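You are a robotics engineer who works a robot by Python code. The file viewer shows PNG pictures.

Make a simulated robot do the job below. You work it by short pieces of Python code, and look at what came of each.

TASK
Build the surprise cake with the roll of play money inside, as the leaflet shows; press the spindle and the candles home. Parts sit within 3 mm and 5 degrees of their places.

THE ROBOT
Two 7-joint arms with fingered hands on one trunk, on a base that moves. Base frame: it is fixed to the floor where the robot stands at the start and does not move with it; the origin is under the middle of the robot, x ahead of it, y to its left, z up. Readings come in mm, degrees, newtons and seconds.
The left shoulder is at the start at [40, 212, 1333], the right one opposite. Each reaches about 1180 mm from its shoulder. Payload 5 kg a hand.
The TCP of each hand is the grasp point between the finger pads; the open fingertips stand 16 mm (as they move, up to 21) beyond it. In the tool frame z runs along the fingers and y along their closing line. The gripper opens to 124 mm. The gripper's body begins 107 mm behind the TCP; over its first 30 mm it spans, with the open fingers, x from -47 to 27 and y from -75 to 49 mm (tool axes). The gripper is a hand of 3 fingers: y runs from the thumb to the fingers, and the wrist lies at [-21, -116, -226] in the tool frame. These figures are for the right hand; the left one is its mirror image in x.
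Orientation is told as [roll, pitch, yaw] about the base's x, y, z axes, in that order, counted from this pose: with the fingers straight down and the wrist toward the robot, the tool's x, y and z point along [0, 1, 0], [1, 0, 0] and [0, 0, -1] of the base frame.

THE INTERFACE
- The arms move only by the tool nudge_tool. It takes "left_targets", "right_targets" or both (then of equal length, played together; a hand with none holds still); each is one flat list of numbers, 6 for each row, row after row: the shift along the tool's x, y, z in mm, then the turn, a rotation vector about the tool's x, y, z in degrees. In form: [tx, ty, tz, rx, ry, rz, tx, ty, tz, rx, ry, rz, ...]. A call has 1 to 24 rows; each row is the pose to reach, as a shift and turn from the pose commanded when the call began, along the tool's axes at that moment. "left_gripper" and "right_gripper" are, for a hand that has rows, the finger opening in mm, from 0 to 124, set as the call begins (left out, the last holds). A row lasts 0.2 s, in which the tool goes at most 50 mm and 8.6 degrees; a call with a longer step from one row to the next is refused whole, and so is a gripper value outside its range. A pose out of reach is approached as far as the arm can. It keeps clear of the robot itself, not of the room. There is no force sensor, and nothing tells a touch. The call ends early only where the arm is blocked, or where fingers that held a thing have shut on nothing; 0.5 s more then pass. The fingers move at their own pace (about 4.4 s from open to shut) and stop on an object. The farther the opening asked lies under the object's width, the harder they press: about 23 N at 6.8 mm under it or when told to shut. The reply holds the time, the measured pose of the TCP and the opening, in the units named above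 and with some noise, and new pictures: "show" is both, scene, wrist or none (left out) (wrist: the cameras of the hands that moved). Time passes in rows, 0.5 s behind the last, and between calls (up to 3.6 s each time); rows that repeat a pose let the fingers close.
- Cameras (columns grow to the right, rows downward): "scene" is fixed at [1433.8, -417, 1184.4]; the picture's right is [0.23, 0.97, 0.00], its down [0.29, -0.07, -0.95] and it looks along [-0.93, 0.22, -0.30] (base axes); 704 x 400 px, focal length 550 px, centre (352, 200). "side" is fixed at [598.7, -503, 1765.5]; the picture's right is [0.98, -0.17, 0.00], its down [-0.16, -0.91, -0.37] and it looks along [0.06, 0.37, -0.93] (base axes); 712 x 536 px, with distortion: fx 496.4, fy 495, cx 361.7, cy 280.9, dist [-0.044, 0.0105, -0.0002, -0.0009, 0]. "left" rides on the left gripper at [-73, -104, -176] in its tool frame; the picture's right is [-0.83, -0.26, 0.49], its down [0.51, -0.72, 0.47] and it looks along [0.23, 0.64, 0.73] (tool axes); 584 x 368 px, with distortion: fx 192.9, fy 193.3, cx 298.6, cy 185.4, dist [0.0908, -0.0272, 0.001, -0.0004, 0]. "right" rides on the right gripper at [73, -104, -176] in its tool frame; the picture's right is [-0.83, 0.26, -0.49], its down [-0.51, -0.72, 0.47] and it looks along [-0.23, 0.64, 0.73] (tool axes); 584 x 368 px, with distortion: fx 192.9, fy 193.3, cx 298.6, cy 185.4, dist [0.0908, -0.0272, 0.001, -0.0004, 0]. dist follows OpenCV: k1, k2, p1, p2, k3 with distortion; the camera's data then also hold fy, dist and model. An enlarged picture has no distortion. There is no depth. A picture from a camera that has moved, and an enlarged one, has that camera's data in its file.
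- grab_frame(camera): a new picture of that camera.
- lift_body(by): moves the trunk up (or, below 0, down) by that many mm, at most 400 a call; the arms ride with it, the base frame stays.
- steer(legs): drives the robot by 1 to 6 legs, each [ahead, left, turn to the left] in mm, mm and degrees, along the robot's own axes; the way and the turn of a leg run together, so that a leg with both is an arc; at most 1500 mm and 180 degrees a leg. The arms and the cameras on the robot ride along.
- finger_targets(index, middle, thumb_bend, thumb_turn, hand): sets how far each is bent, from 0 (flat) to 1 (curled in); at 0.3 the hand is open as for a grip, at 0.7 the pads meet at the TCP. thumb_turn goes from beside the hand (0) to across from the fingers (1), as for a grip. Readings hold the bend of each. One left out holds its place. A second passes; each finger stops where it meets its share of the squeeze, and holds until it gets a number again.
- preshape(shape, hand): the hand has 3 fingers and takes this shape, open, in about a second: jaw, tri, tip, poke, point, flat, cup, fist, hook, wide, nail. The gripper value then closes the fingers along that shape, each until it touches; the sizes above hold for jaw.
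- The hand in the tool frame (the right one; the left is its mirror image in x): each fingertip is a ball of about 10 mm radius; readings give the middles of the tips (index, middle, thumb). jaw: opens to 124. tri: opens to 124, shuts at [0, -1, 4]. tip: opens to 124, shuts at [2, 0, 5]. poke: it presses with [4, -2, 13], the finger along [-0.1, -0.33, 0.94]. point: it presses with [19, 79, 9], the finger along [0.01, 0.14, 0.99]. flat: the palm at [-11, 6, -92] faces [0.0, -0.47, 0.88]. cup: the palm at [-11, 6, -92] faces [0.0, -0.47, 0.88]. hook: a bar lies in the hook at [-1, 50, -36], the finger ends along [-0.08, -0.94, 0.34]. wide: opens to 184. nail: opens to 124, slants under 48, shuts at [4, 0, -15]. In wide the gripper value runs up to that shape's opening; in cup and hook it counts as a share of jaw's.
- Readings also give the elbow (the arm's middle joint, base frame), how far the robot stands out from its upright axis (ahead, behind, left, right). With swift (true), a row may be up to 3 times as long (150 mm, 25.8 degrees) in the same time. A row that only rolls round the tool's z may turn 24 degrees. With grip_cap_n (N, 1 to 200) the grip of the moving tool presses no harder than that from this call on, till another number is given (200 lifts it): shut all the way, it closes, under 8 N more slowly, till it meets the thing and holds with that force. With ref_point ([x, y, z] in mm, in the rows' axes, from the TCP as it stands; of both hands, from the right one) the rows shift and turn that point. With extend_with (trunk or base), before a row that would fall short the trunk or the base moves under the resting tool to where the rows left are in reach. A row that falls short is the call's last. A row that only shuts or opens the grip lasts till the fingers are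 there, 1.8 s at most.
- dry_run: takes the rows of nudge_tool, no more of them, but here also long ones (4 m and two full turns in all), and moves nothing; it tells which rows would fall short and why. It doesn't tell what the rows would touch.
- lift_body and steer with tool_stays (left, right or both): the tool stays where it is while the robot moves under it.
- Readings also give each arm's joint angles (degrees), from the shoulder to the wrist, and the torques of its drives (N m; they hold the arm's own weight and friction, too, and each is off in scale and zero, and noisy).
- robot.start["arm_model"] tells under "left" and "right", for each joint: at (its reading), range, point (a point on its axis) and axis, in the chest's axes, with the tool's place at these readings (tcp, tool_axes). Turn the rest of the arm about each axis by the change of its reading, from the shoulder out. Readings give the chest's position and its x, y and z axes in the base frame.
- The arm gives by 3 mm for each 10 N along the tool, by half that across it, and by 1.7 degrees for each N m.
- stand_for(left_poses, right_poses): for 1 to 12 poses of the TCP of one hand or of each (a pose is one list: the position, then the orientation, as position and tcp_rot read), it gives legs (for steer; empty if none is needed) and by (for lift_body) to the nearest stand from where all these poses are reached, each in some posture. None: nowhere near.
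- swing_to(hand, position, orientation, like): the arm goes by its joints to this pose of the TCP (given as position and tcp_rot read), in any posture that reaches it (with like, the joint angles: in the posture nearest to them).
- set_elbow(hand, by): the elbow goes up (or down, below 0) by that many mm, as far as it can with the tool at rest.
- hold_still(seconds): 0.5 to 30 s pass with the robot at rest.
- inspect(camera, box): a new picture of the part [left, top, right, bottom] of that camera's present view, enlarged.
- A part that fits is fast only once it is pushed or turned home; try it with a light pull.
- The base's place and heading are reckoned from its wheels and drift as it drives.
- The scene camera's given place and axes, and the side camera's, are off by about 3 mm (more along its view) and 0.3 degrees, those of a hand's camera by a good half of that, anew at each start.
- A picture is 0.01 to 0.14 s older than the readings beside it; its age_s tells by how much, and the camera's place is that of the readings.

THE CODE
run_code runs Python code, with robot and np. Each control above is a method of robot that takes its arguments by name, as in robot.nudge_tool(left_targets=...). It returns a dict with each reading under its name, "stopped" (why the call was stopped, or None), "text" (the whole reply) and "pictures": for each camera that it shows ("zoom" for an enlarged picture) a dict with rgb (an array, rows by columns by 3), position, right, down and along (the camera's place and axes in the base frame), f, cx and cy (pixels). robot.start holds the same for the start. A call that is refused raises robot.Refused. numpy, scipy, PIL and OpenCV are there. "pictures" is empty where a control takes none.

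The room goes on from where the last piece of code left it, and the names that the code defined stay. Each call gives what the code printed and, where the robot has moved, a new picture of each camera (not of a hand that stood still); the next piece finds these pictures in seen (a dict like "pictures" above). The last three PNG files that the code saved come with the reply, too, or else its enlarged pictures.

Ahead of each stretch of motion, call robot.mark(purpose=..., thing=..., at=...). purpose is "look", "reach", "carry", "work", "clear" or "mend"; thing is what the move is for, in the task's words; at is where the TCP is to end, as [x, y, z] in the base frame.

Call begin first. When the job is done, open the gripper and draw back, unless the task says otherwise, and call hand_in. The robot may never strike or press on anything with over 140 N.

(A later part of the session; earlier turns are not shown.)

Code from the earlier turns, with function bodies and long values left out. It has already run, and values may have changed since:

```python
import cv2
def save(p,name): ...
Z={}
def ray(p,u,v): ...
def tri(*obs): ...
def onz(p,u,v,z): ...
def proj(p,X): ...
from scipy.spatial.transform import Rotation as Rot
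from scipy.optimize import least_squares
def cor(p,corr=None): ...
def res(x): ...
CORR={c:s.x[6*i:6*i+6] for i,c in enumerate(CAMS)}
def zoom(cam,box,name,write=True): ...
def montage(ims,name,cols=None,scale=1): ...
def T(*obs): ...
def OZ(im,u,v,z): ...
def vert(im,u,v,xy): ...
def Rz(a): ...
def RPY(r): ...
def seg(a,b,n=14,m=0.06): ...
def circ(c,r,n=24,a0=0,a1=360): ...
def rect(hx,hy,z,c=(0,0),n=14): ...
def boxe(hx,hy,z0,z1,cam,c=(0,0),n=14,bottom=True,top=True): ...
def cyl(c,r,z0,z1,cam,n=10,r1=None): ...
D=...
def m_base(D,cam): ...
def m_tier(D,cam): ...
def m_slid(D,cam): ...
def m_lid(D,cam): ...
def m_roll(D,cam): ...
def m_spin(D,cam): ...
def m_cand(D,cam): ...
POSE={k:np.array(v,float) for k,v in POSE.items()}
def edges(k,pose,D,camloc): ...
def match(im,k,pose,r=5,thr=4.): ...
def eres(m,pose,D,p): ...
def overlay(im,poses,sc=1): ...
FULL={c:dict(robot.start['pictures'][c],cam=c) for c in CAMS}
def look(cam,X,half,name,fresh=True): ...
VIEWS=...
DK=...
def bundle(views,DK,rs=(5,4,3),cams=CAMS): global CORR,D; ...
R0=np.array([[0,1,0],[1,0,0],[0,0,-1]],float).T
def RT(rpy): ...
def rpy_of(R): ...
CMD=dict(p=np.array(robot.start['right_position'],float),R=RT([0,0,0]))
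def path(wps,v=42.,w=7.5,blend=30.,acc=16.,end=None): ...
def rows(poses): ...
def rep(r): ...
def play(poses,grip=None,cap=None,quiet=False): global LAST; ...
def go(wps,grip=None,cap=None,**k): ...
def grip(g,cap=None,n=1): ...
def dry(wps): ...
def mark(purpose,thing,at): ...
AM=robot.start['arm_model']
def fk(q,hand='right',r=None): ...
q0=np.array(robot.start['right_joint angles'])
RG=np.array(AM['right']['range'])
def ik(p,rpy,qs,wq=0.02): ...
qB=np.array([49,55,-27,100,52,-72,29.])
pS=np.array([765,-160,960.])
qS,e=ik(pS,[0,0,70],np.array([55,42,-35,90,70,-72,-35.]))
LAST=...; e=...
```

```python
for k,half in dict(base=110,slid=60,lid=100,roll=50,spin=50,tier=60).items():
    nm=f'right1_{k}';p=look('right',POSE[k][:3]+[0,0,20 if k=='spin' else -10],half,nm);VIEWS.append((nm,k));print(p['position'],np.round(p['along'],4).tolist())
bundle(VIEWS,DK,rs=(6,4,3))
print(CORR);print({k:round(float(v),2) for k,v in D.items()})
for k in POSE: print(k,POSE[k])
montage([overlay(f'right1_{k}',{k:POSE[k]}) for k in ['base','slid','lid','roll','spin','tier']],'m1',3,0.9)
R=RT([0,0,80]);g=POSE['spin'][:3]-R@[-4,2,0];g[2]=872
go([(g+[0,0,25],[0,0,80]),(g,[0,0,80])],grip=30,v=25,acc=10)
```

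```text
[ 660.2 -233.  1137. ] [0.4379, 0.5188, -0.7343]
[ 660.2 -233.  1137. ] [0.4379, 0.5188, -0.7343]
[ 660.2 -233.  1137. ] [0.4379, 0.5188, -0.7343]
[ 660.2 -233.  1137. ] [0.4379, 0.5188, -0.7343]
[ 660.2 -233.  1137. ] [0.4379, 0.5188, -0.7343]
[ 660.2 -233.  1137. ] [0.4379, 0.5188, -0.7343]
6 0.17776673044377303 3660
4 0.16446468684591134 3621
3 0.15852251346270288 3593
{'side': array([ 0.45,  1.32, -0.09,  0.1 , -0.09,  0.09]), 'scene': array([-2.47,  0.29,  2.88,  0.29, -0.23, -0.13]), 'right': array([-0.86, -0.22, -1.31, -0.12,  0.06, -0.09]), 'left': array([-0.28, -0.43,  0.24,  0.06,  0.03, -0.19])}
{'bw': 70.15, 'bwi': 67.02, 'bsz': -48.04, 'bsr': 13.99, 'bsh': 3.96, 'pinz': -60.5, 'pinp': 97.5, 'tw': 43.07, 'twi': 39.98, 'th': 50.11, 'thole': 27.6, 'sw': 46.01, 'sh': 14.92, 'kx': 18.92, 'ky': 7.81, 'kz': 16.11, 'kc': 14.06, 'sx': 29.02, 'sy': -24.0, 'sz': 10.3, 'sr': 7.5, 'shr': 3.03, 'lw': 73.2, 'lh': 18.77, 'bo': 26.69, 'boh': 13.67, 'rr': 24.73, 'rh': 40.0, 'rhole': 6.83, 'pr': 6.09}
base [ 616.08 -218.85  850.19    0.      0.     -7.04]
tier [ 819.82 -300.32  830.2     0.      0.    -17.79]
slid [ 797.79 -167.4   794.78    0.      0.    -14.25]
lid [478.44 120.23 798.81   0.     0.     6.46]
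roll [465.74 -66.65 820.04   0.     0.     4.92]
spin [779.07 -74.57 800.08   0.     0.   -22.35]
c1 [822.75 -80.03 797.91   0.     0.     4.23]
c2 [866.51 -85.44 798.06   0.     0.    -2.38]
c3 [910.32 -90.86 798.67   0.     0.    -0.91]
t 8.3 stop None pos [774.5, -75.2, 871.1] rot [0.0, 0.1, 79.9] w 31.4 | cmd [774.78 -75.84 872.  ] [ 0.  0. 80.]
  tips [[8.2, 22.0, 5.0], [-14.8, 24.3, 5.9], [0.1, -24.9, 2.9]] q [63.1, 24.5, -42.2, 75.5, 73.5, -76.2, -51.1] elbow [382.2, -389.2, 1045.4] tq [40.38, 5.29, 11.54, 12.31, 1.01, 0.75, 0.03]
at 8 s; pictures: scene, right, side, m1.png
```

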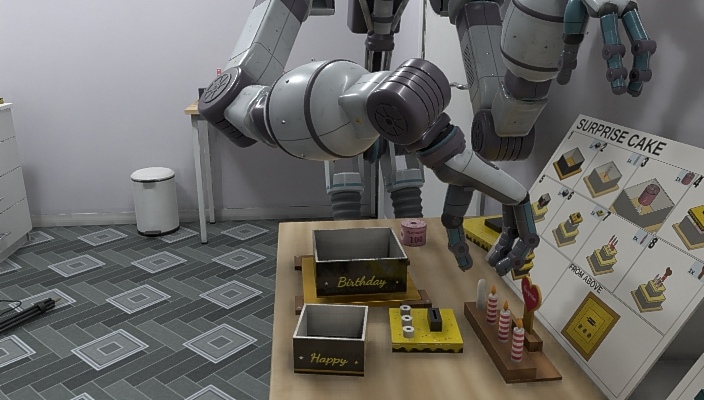

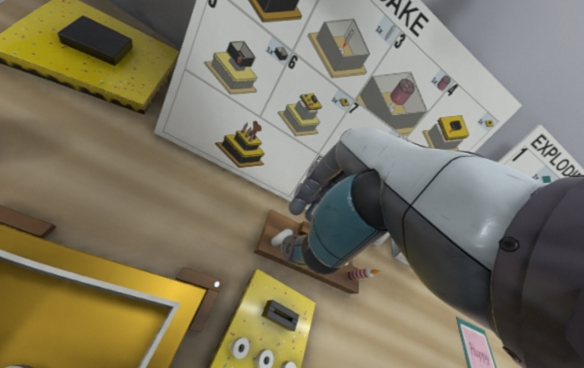

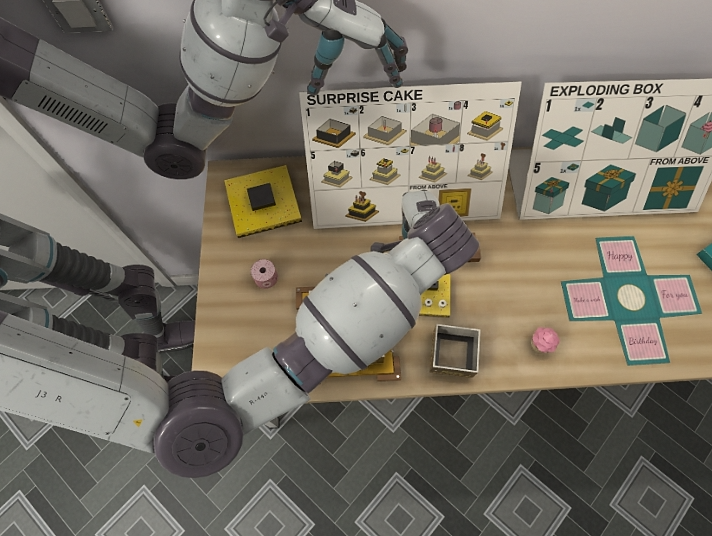

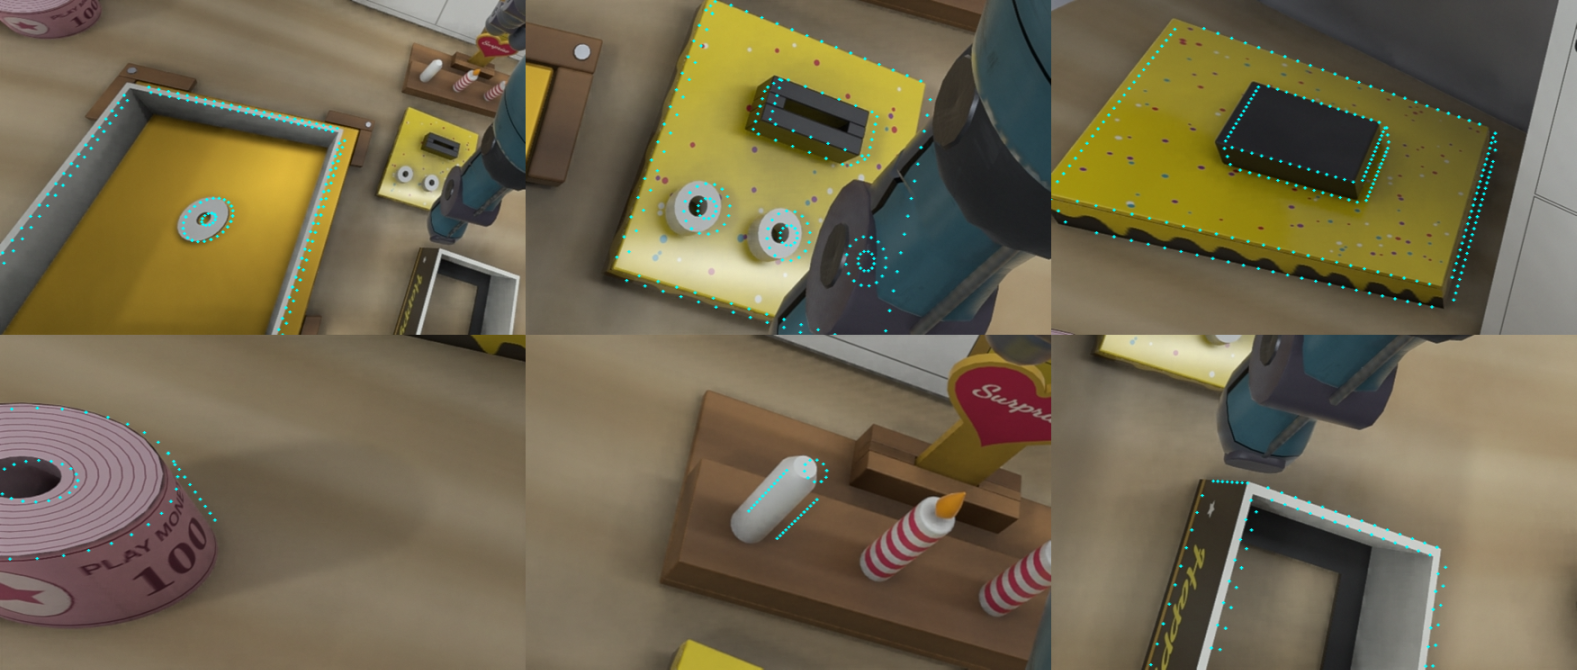

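```python
VIEWS0=[v for v in VIEWS if not v[0].startswith('right1')];V1=[v for v in VIEWS if v[0].startswith('right1')]
bundle(VIEWS0,DK,rs=(4,3))
def rob(e,c=0.7): return np.sign(e)*np.sqrt(np.log1p((e/c)**2))*c
def pnp(views,key,init=None,rs=(16,10,6,4,3),sig=(4,4,4,.4,.4,.4)):
    CORR[key]=np.array(CORR['right'] if init is None else init,float);c0=CORR[key].copy()
    for im,_ in views: Z[im]['cam']=key
    for r in rs:
        M=[match(im,k,POSE[k],r) for im,k in views]
        def f(x):
            c={key:x};P={im:cor(im,c) for im,_ in views}
            return np.concatenate([rob(np.concatenate([eres(m,POSE[m['k']],D,P[m['im']]) for m in M]),max(.7,r/4)),(x-c0)/np.array(sig)])
        s=least_squares(f,CORR[key],max_nfev=15);CORR[key]=s.x
    print(key,s.x,'med',round(np.median(np.abs(s.fun)),2),len(s.fun))
pnp(V1,'right1',CORR['right']+[3.5,0,0,0,0,0])
V2=[]
for k,X,half in [('base',[650,-190,830],80),('slid',None,60),('lid',None,100),('spin',None,50)]:
    nm=f'right2_{k}';look('right',POSE[k][:3]+[0,0,30 if k=='spin' else -10] if X is None else X,half,nm);V2.append((nm,k))
pnp(V2,'right2',CORR['right1'])
print(CORR)
for k in POSE: print(k,POSE[k])
look('scene',CMD['p']+[0,10,5],55,'f_scene');look('left',CMD['p']+[0,0,-10],60,'f_left');look('right',CMD['p']+[0,0,-5],40,'f_right');Z['f_right']['cam']='right2'
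r=robot.grab_frame(camera='left');print(r['text'])
montage([overlay(i,{k:POSE[k]}) for i,k in V1[:4]+V2],'m1',4,0.75)
montage(['f_scene','f_left','f_right',r['pictures']['left']['rgb']],'m2',2,1.2)
```

```text
4 0.1311608883920959 3167
3 0.12372965078717 3155
right1 [ 1.87  1.43 -0.26 -0.07  0.15 -0.02] med 0.21 712
right2 [ 2.13  0.29 -1.41 -0.13  0.1  -0.04] med 0.24 473
{'side': array([-0.07,  1.24, -0.51,  0.1 , -0.04,  0.06]), 'scene': array([-1.81,  0.63,  1.66,  0.29, -0.27, -0.14]), 'right': array([-0.78,  0.  , -1.12, -0.08,  0.07, -0.02]), 'left': array([-0.52, -0.65,  0.25,  0.06, -0.01, -0.18]), 'right1': array([ 1.87,  1.43, -0.26, -0.07,  0.15, -0.02]), 'right2': array([ 2.13,  0.29, -1.41, -0.13,  0.1 , -0.04])}
base [ 616.48 -218.78  849.79    0.      0.     -7.02]
tier [ 820.46 -300.23  829.77    0.      0.    -17.78]
slid [ 798.41 -167.19  794.38    0.      0.    -14.25]
lid [478.73 120.38 798.42   0.     0.     6.47]
roll [466.05 -66.55 819.6    0.     0.     6.86]
spin [779.66 -74.31 799.82   0.     0.   -33.53]
c1 [823.41 -79.76 798.27   0.     0.     5.94]
c2 [867.2  -85.15 798.05   0.     0.    -3.15]
c3 [911.05 -90.55 798.56   0.     0.    -1.09]
taken
at 8 s; pictures: m1.png, m2.png
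```

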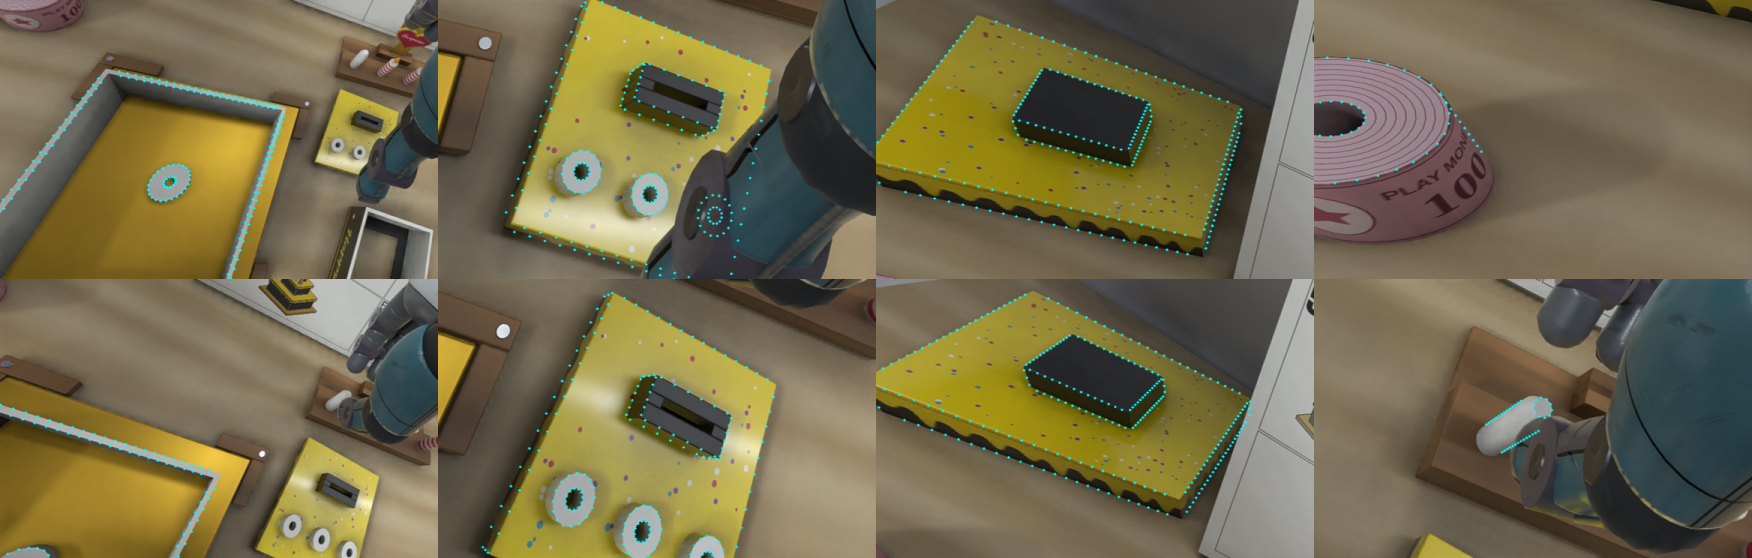

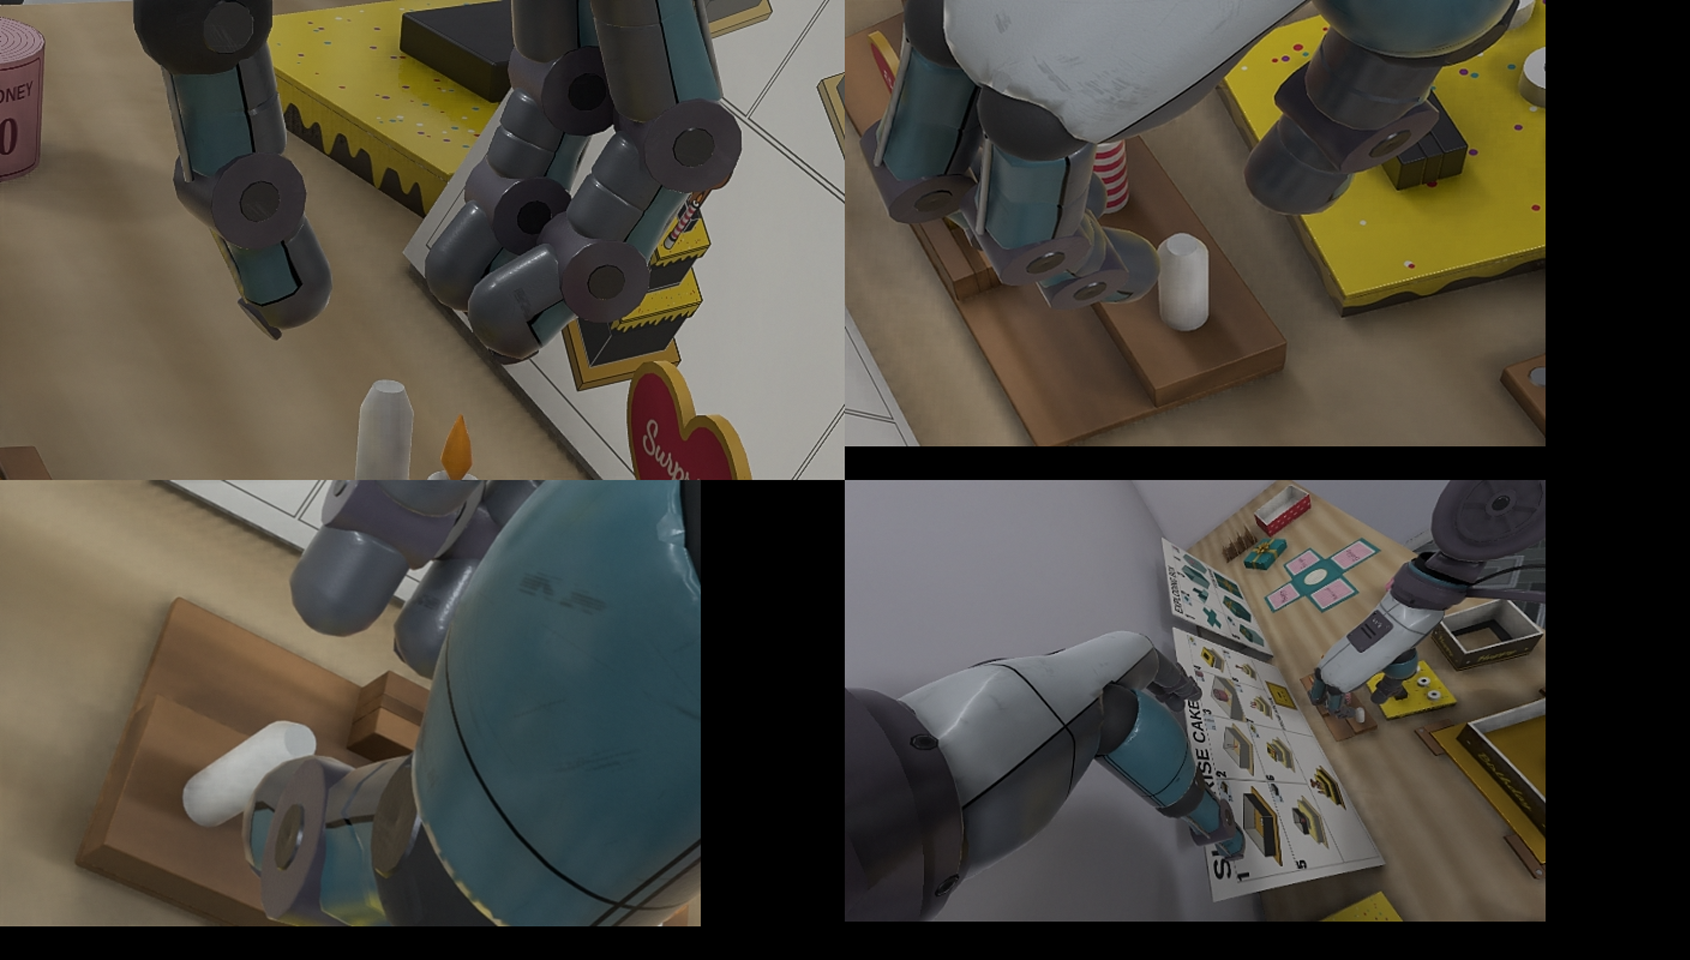

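```python
def now():
    return robot.dry_run(right_targets=[0,0,0,0,0,0])
r=now();print(r.keys());print(r['text'])
r=robot.grab_frame(camera='right');print(r.keys())
# tool pose from the camera's given place
p0=robot.start['pictures']['right'];Rc0=np.stack([p0['right'],p0['down'],p0['along']],1)
print(R0.T@Rc0, R0.T@(p0['position']-robot.start['right_position']))
p=r['pictures']['right'];Rc=np.stack([p['right'],p['down'],p['along']],1);Rm=RT(LAST['right_tcp_rot'])
print(np.round(Rm.T@Rc,4).tolist(),Rm.T@(p['position']-LAST['right_position']))
def balls(im,Cs,rad=(9.6,9.3,10.3),sc=2):
    I=cv2.resize(np.asarray(Z[im]['rgb']).astype(np.uint8),None,fx=sc,fy=sc,interpolation=cv2.INTER_CUBIC);I=(255*(I/255.)**0.7).astype(np.uint8);p=cor(im)
    for C,rr in zip(Cs,rad):
        d=C-p['position'];d/=np.linalg.norm(d);a=np.cross(d,[0,0,1]);a/=np.linalg.norm(a);b=np.cross(d,a)
        for u,v in proj(p,[C]+[C+rr*(a*np.cos(t)+b*np.sin(t)) for t in np.linspace(0,6.28,30)]): cv2.circle(I,(int((u+.25)*sc*16),int((v+.25)*sc*16)),20,(255,255,0),-1,cv2.LINE_AA,4)
    return I
tips=np.array([[8.2,21.4,5.0],[-14.8,23.7,5.9],[0.1,-24.2,2.9]])
Cs=np.array(LAST['right_position'])+tips@Rm.T;print(Cs)
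montage([balls('f_scene',Cs)[200:700,250:1200],balls('f_left',Cs)[100:600,200:1100],balls('f_right',Cs)[0:736,200:900]],'m1',2)
```

```text
dict_keys(['stopped', 'text', 'every row is in reach', 'right fingertips at the last pose, as now bent (base frame)', 'pictures'])
every row is in reach
right fingertips at the last pose, as now bent (base frame): [[771.0, -53.0, 867.0], [794.0, -55.0, 867.0], [770.0, -100.0, 869.0]]
dict_keys(['stopped', 'text', 'taken', 'pictures'])
[[-0.83 -0.51 -0.23]
 [ 0.26 -0.72  0.64]
 [-0.49  0.47  0.73]] [  71.9 -104.9 -176.1]
[[-0.829, -0.5081, -0.2334], [0.2615, -0.7213, 0.6414], [-0.4943, 0.4708, 0.7308]] [  72.96 -105.64 -176.42]
[[770.18 -52.7  866.06]
 [793.23 -54.47 865.16]
 [770.16 -99.01 868.24]]
at 8 s; pictures: scene, side, m1.png
```

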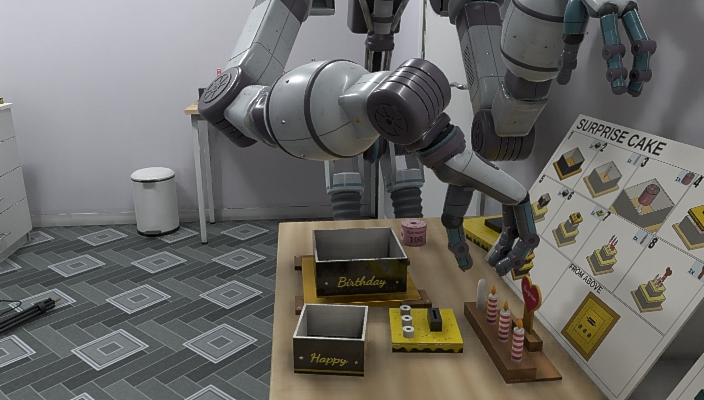

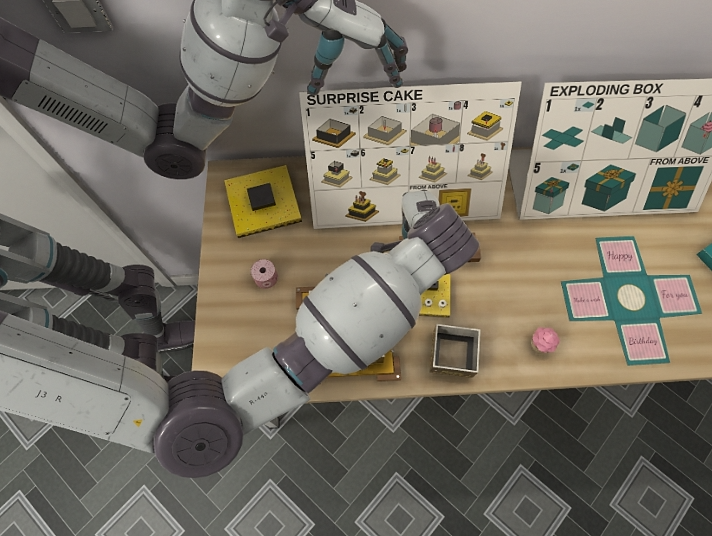

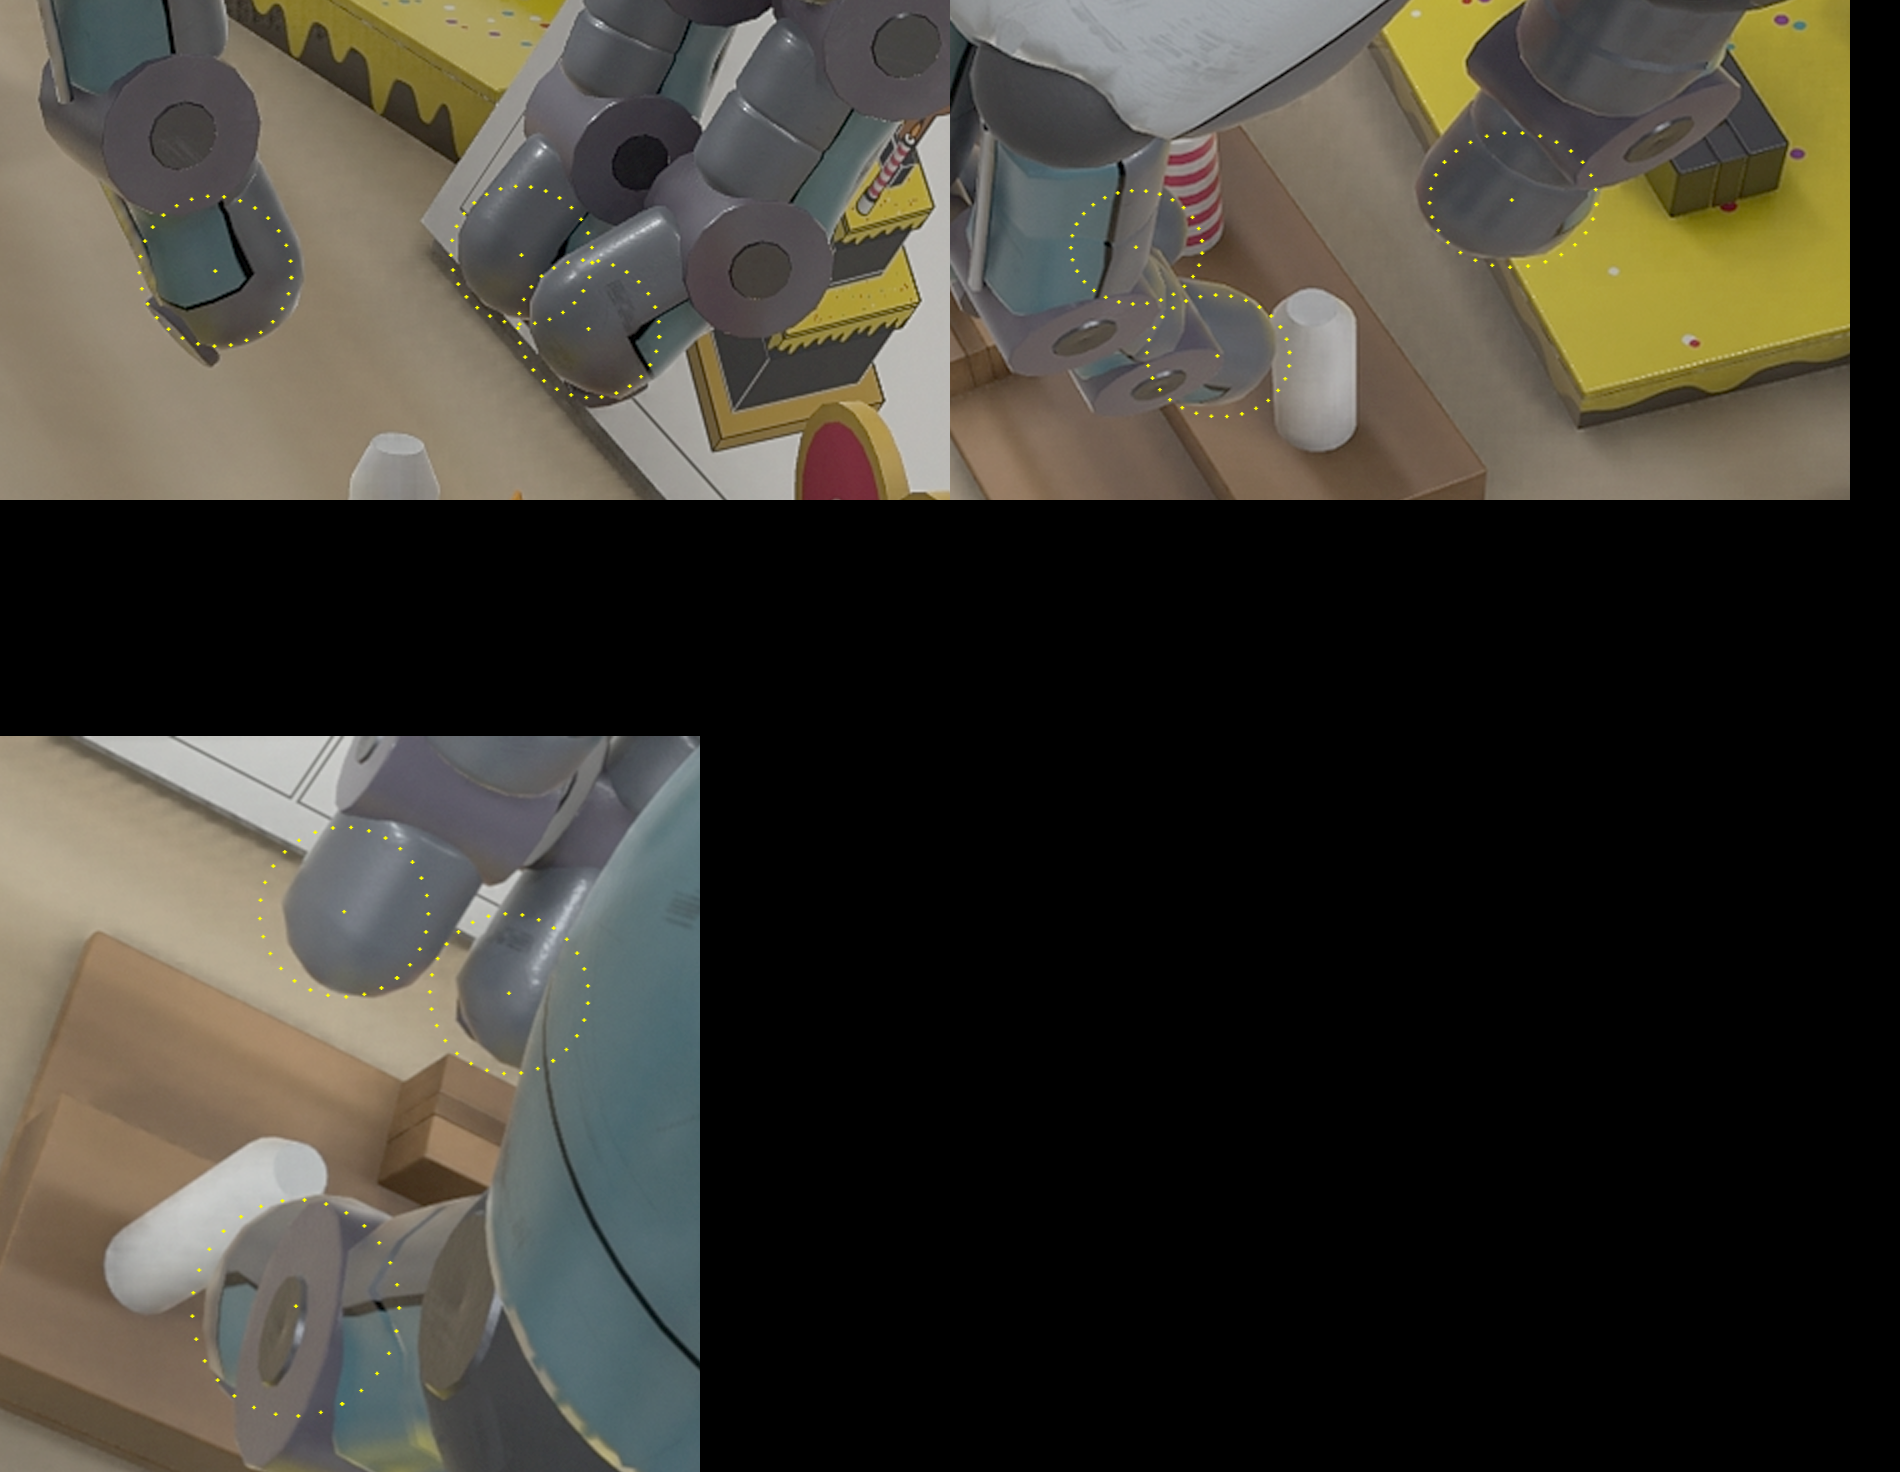

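```python
OFF=np.array([1.7,1.2,0.6])   # my scene frame minus robot frame
pc=cor('right2_spin');Rc=np.stack([pc['right'],pc['down'],pc['along']],1)
MOUNT=(Rm.T@(pc['position']-(np.array(LAST['right_position'])+OFF)),Rm.T@Rc)
def tool_from_cam(im):
    pc=cor(im);Rc=np.stack([pc['right'],pc['down'],pc['along']],1);R=Rc@MOUNT[1].T
    return pc['position']-R@MOUNT[0],R
def RX(a): return Rot.from_euler('x',a,degrees=True).as_matrix()
def Rpeg(yaw,t=-3.5): return RT([0,0,yaw])@RX(t)
PEG=np.array([-3.3,2.5,4.5])
R=Rpeg(80);g=np.array([*POSE['spin'][:2],826.])-R@PEG-OFF
mark('reach','spindle',g)
go([(g,R)],grip=22,v=14,acc=6)
look('scene',CMD['p']+[0,5,-5],45,'f_scene');look('left',CMD['p']+[0,0,-10],45,'f_left');look('right',CMD['p']+[0,0,-10],35,'f_right')
def bright(im,g=0.7): return (255*(np.asarray(Z[im]['rgb'] if isinstance(im,str) else im)/255.)**g).astype(np.uint8)
montage([bright(i) for i in['f_scene','f_left','f_right']],'m1',3)
```

```text
t 9.7 stop None pos [774.9, -77.1, 829.8] rot [0.1, -3.6, 79.9] w 22.5 | cmd [774.23 -77.66 829.74] [ 0.  -3.5 80. ]
  tips [[8.3, 21.8, 4.8], [-14.7, 21.5, 4.7], [-0.1, -21.1, 3.2]] q [60.0, 23.9, -40.6, 72.2, 75.6, -72.4, -56.9] elbow [368.3, -384.2, 1028.5] tq [39.79, 6.04, 12.19, 12.78, 1.21, 0.67, 0.22]
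at 10 s; pictures: scene, right, side
```

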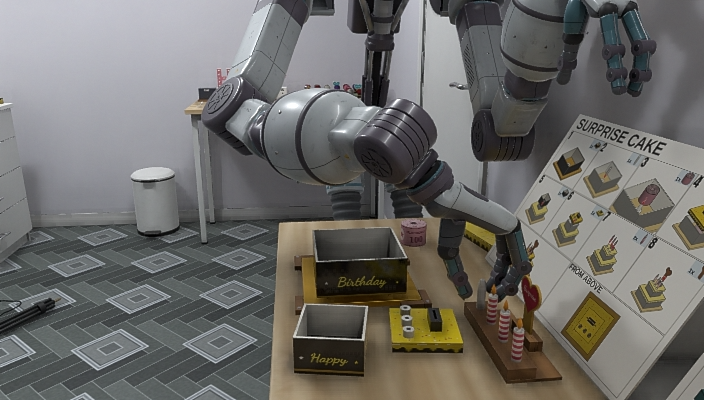

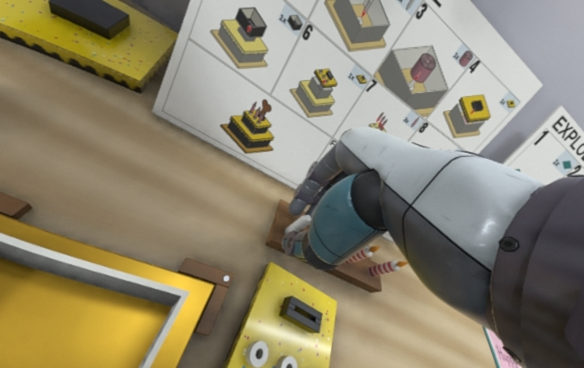

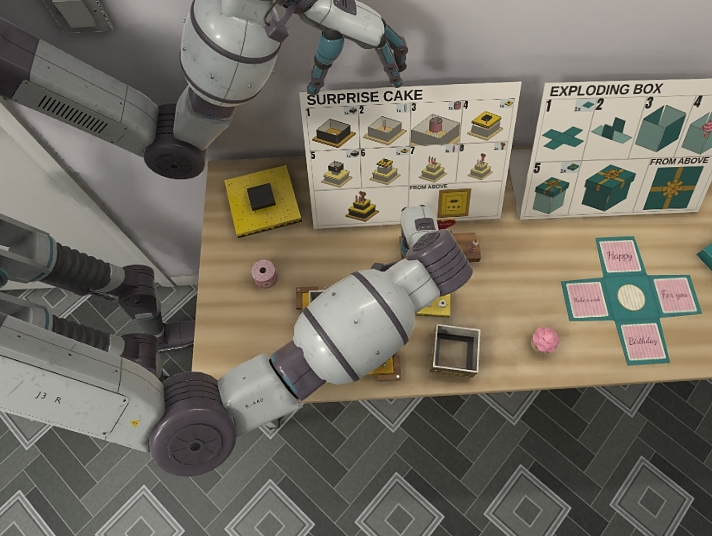

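View /workdir/runs/start0/m1.png

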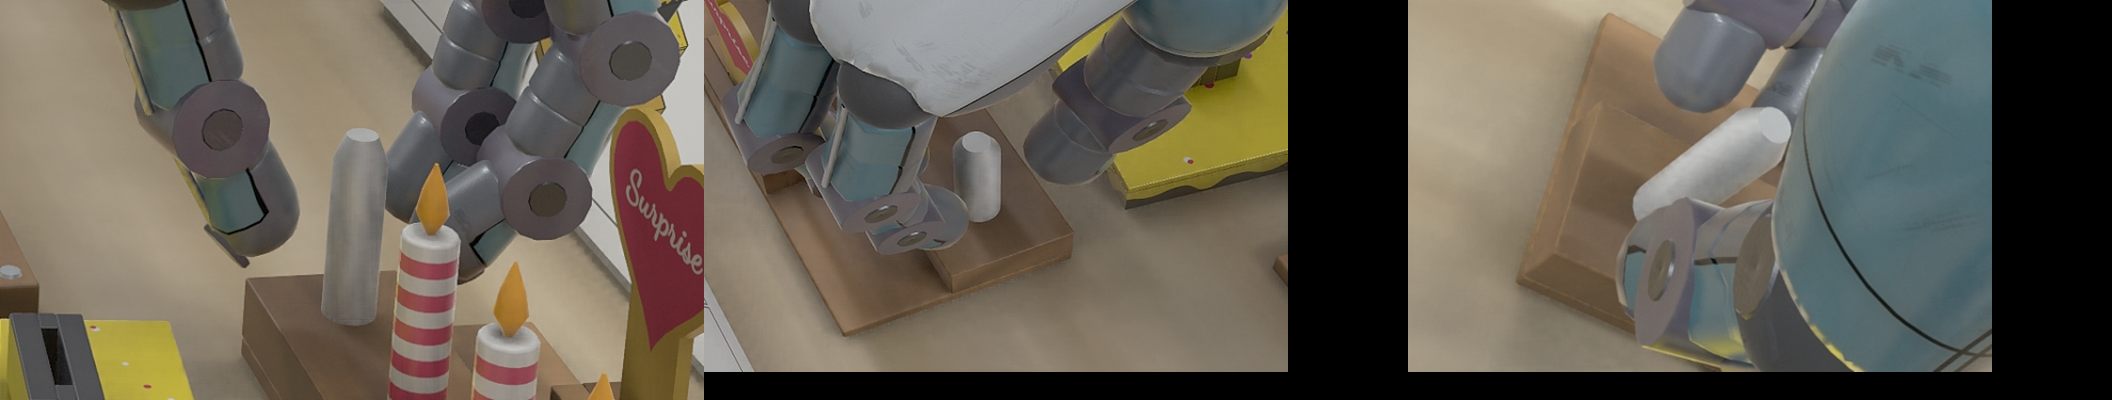

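```python
CNT=[0]
def out(ims,cols=None,scale=1):
    CNT[0]+=1;montage(ims,f'o{CNT[0]}',cols,scale)
def three(dz=-10,h=45):
    c=CMD['p']+OFF+[0,0,dz]
    look('scene',c,h,'f_scene');look('left',c,h,'f_left');look('right',c,h*0.8,'f_right')
    out([bright(i) for i in['f_scene','f_left','f_right']],3,0.9)
grip(0,cap=16)
print(LAST['right_bend'])
three()
```

```text
t 11.3 stop None pos [774.7, -77.0, 830.0] rot [0.0, -3.6, 79.9] w 0.4 | cmd [774.23 -77.66 829.74] [ 0.  -3.5 80. ]
  tips [[8.6, 6.5, 4.3], [-16.1, 11.0, 4.8], [1.1, -9.2, 3.5]] q [60.0, 23.9, -40.6, 72.2, 75.5, -72.4, -56.9] elbow [368.3, -384.2, 1028.5] tq [39.9, 5.21, 10.77, 12.04, 1.1, 0.55, 0.13]
[0.71, 0.69, 0.7, 1.0]
at 11 s; pictures: scene, right, side, o1.png
```

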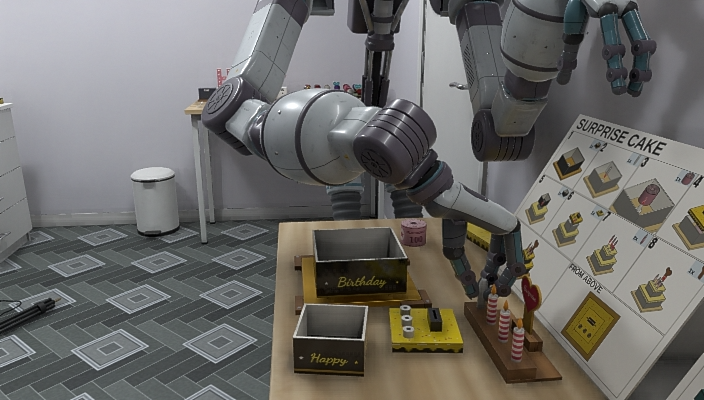

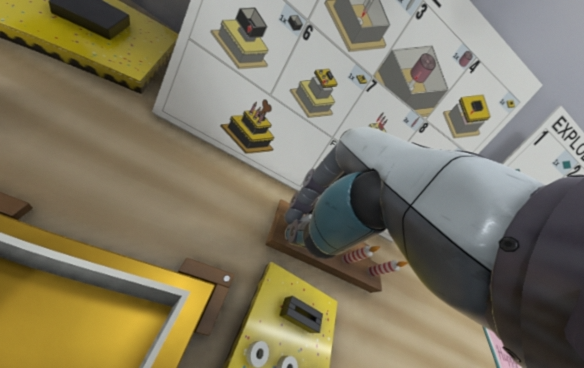

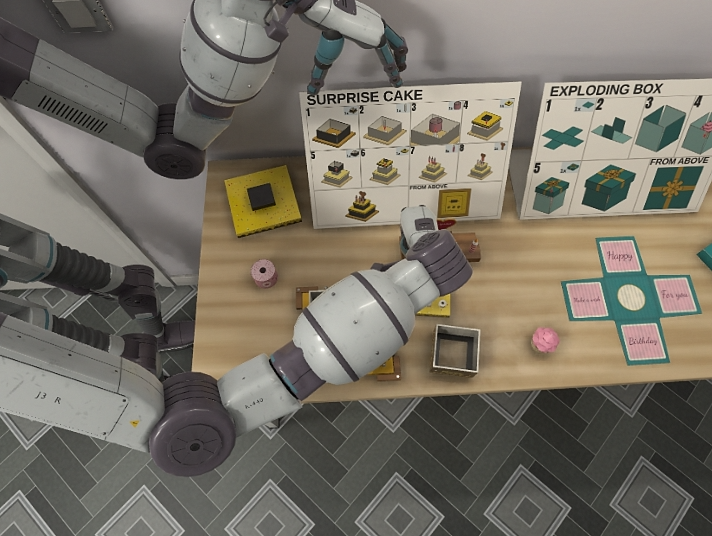

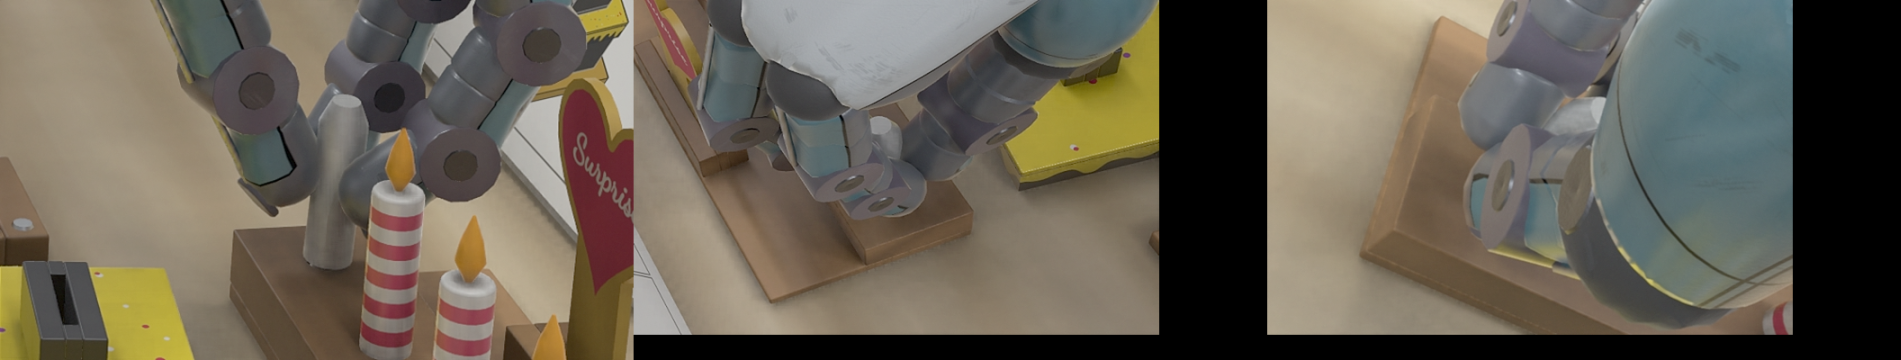

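```python
mark('carry','spindle',[615,-217,832])
p=CMD['p'].copy();R=CMD['R'];ey=R[:,1]*[1,1,0]
go([(p-1.8*ey+[0,0,4],R),(p-1.8*ey+[0,0,50],R)],v=12,acc=4,end=8,blend=3)
three(-20)
```

```text
t 13.0 stop None pos [773.3, -78.5, 878.1] rot [0.0, -3.5, 79.8] w 0.0 | cmd [773.92 -79.43 879.74] [ 0.  -3.5 80. ]
  tips [[8.6, 6.5, 4.3], [-15.2, 10.4, 5.4], [0.8, -9.7, 2.3]] q [61.8, 25.1, -39.8, 76.1, 75.9, -75.4, -53.0] elbow [371.8, -393.5, 1040.7] tq [40.69, 4.74, 12.6, 12.23, 1.18, 0.56, 0.14]
at 13 s; pictures: scene, right, side, o2.png
```

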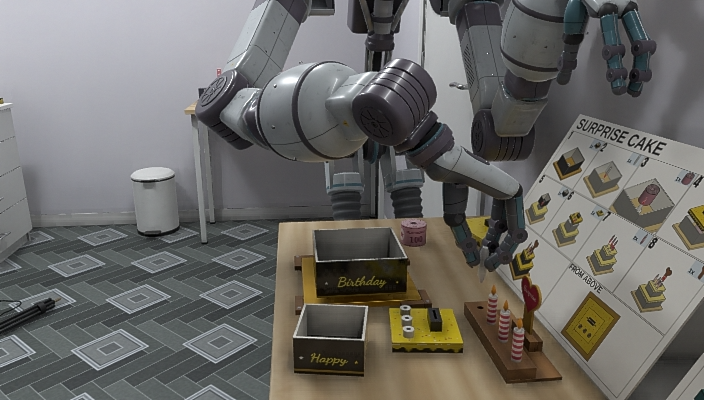

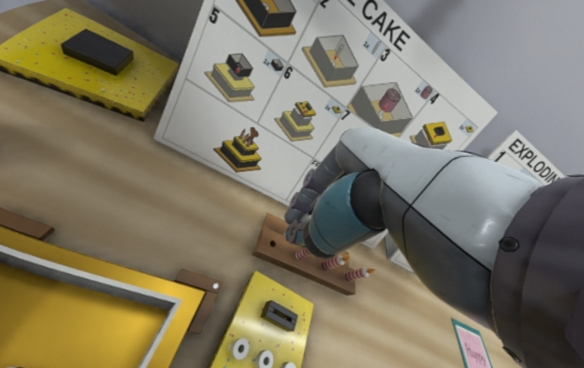

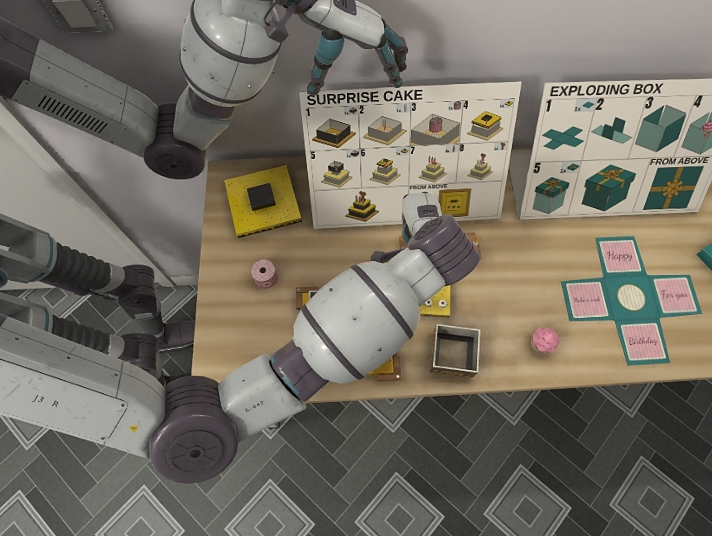

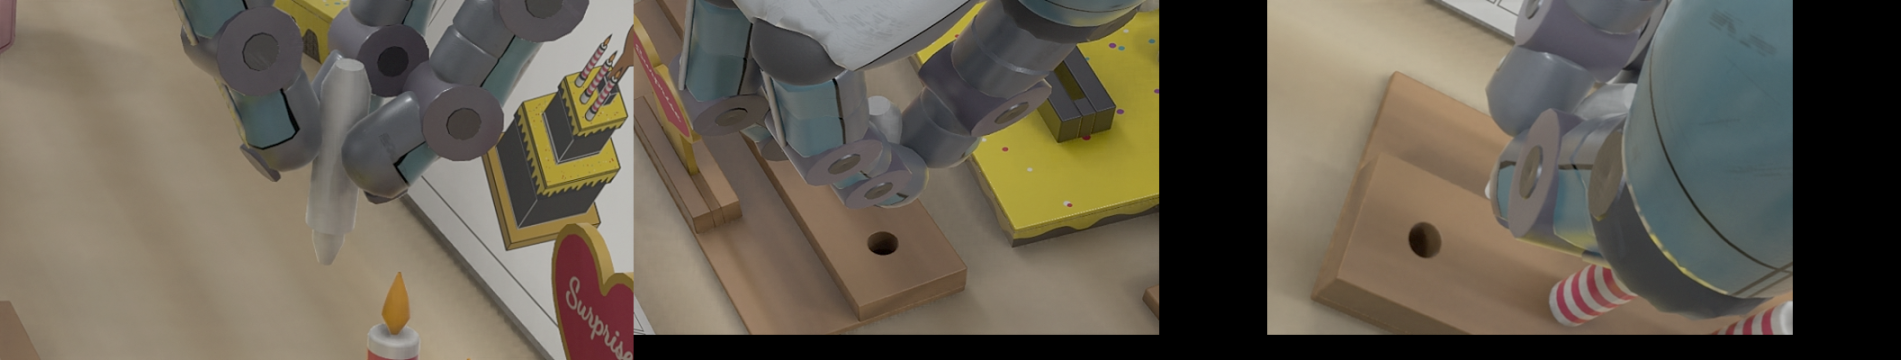

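```python
ST={};SN=[2]
def station(items,show=False):
    SN[0]+=1;key=f'right{SN[0]}';V=[]
    FULL['right']=dict(robot.grab_frame(camera='right')['pictures']['right'],cam='right')
    for i,(k,X,half) in enumerate(items):
        nm=f'{key}_{k}{i}';look('right',POSE[k][:3]+[0,0,-8] if X is None else X,half,nm,False);V.append((nm,k))
    pnp(V,key,CORR['right2'],rs=(12,8,5,3,3),sig=(2,2,2,.15,.15,.15))
    p,R=tool_from_cam(V[0][0]);ST[key]=dict(p=p,R=R,cmd=(CMD['p'].copy(),CMD['R'].copy()),V=V)
    print('  tool',p,rpy_of(R),'minus cmd',p-CMD['p'],rpy_of(R)-rpy_of(CMD['R']))
    if show: out([overlay(i,{k:POSE[k]}) for i,k in V],None,0.6)
    return key
kA=station([('base',[660,-170,845],60),('base',[600,-160,845],60),('slid',None,60),('lid',None,100)],True)
look('scene',CMD['p']+OFF+[0,0,-14],32,'spA');look('right',CMD['p']+OFF+[0,0,-14],20,'spAr');Z['spAr']['cam']=kA;look('left',CMD['p']+OFF,20,'spAl')
out([bright('spA'),bright('spAr'),bright('spAl')],2,1.3)
```

```text
right3 [ 0.61  0.73 -0.27 -0.2   0.1   0.04] med 0.19 506
  tool [775.57 -77.97 878.61] [ 0.04 -3.5  79.89] minus cmd [ 1.65  1.46 -1.13] [ 0.04  0.   -0.11]
at 13 s; pictures: o3.png, o4.png
```

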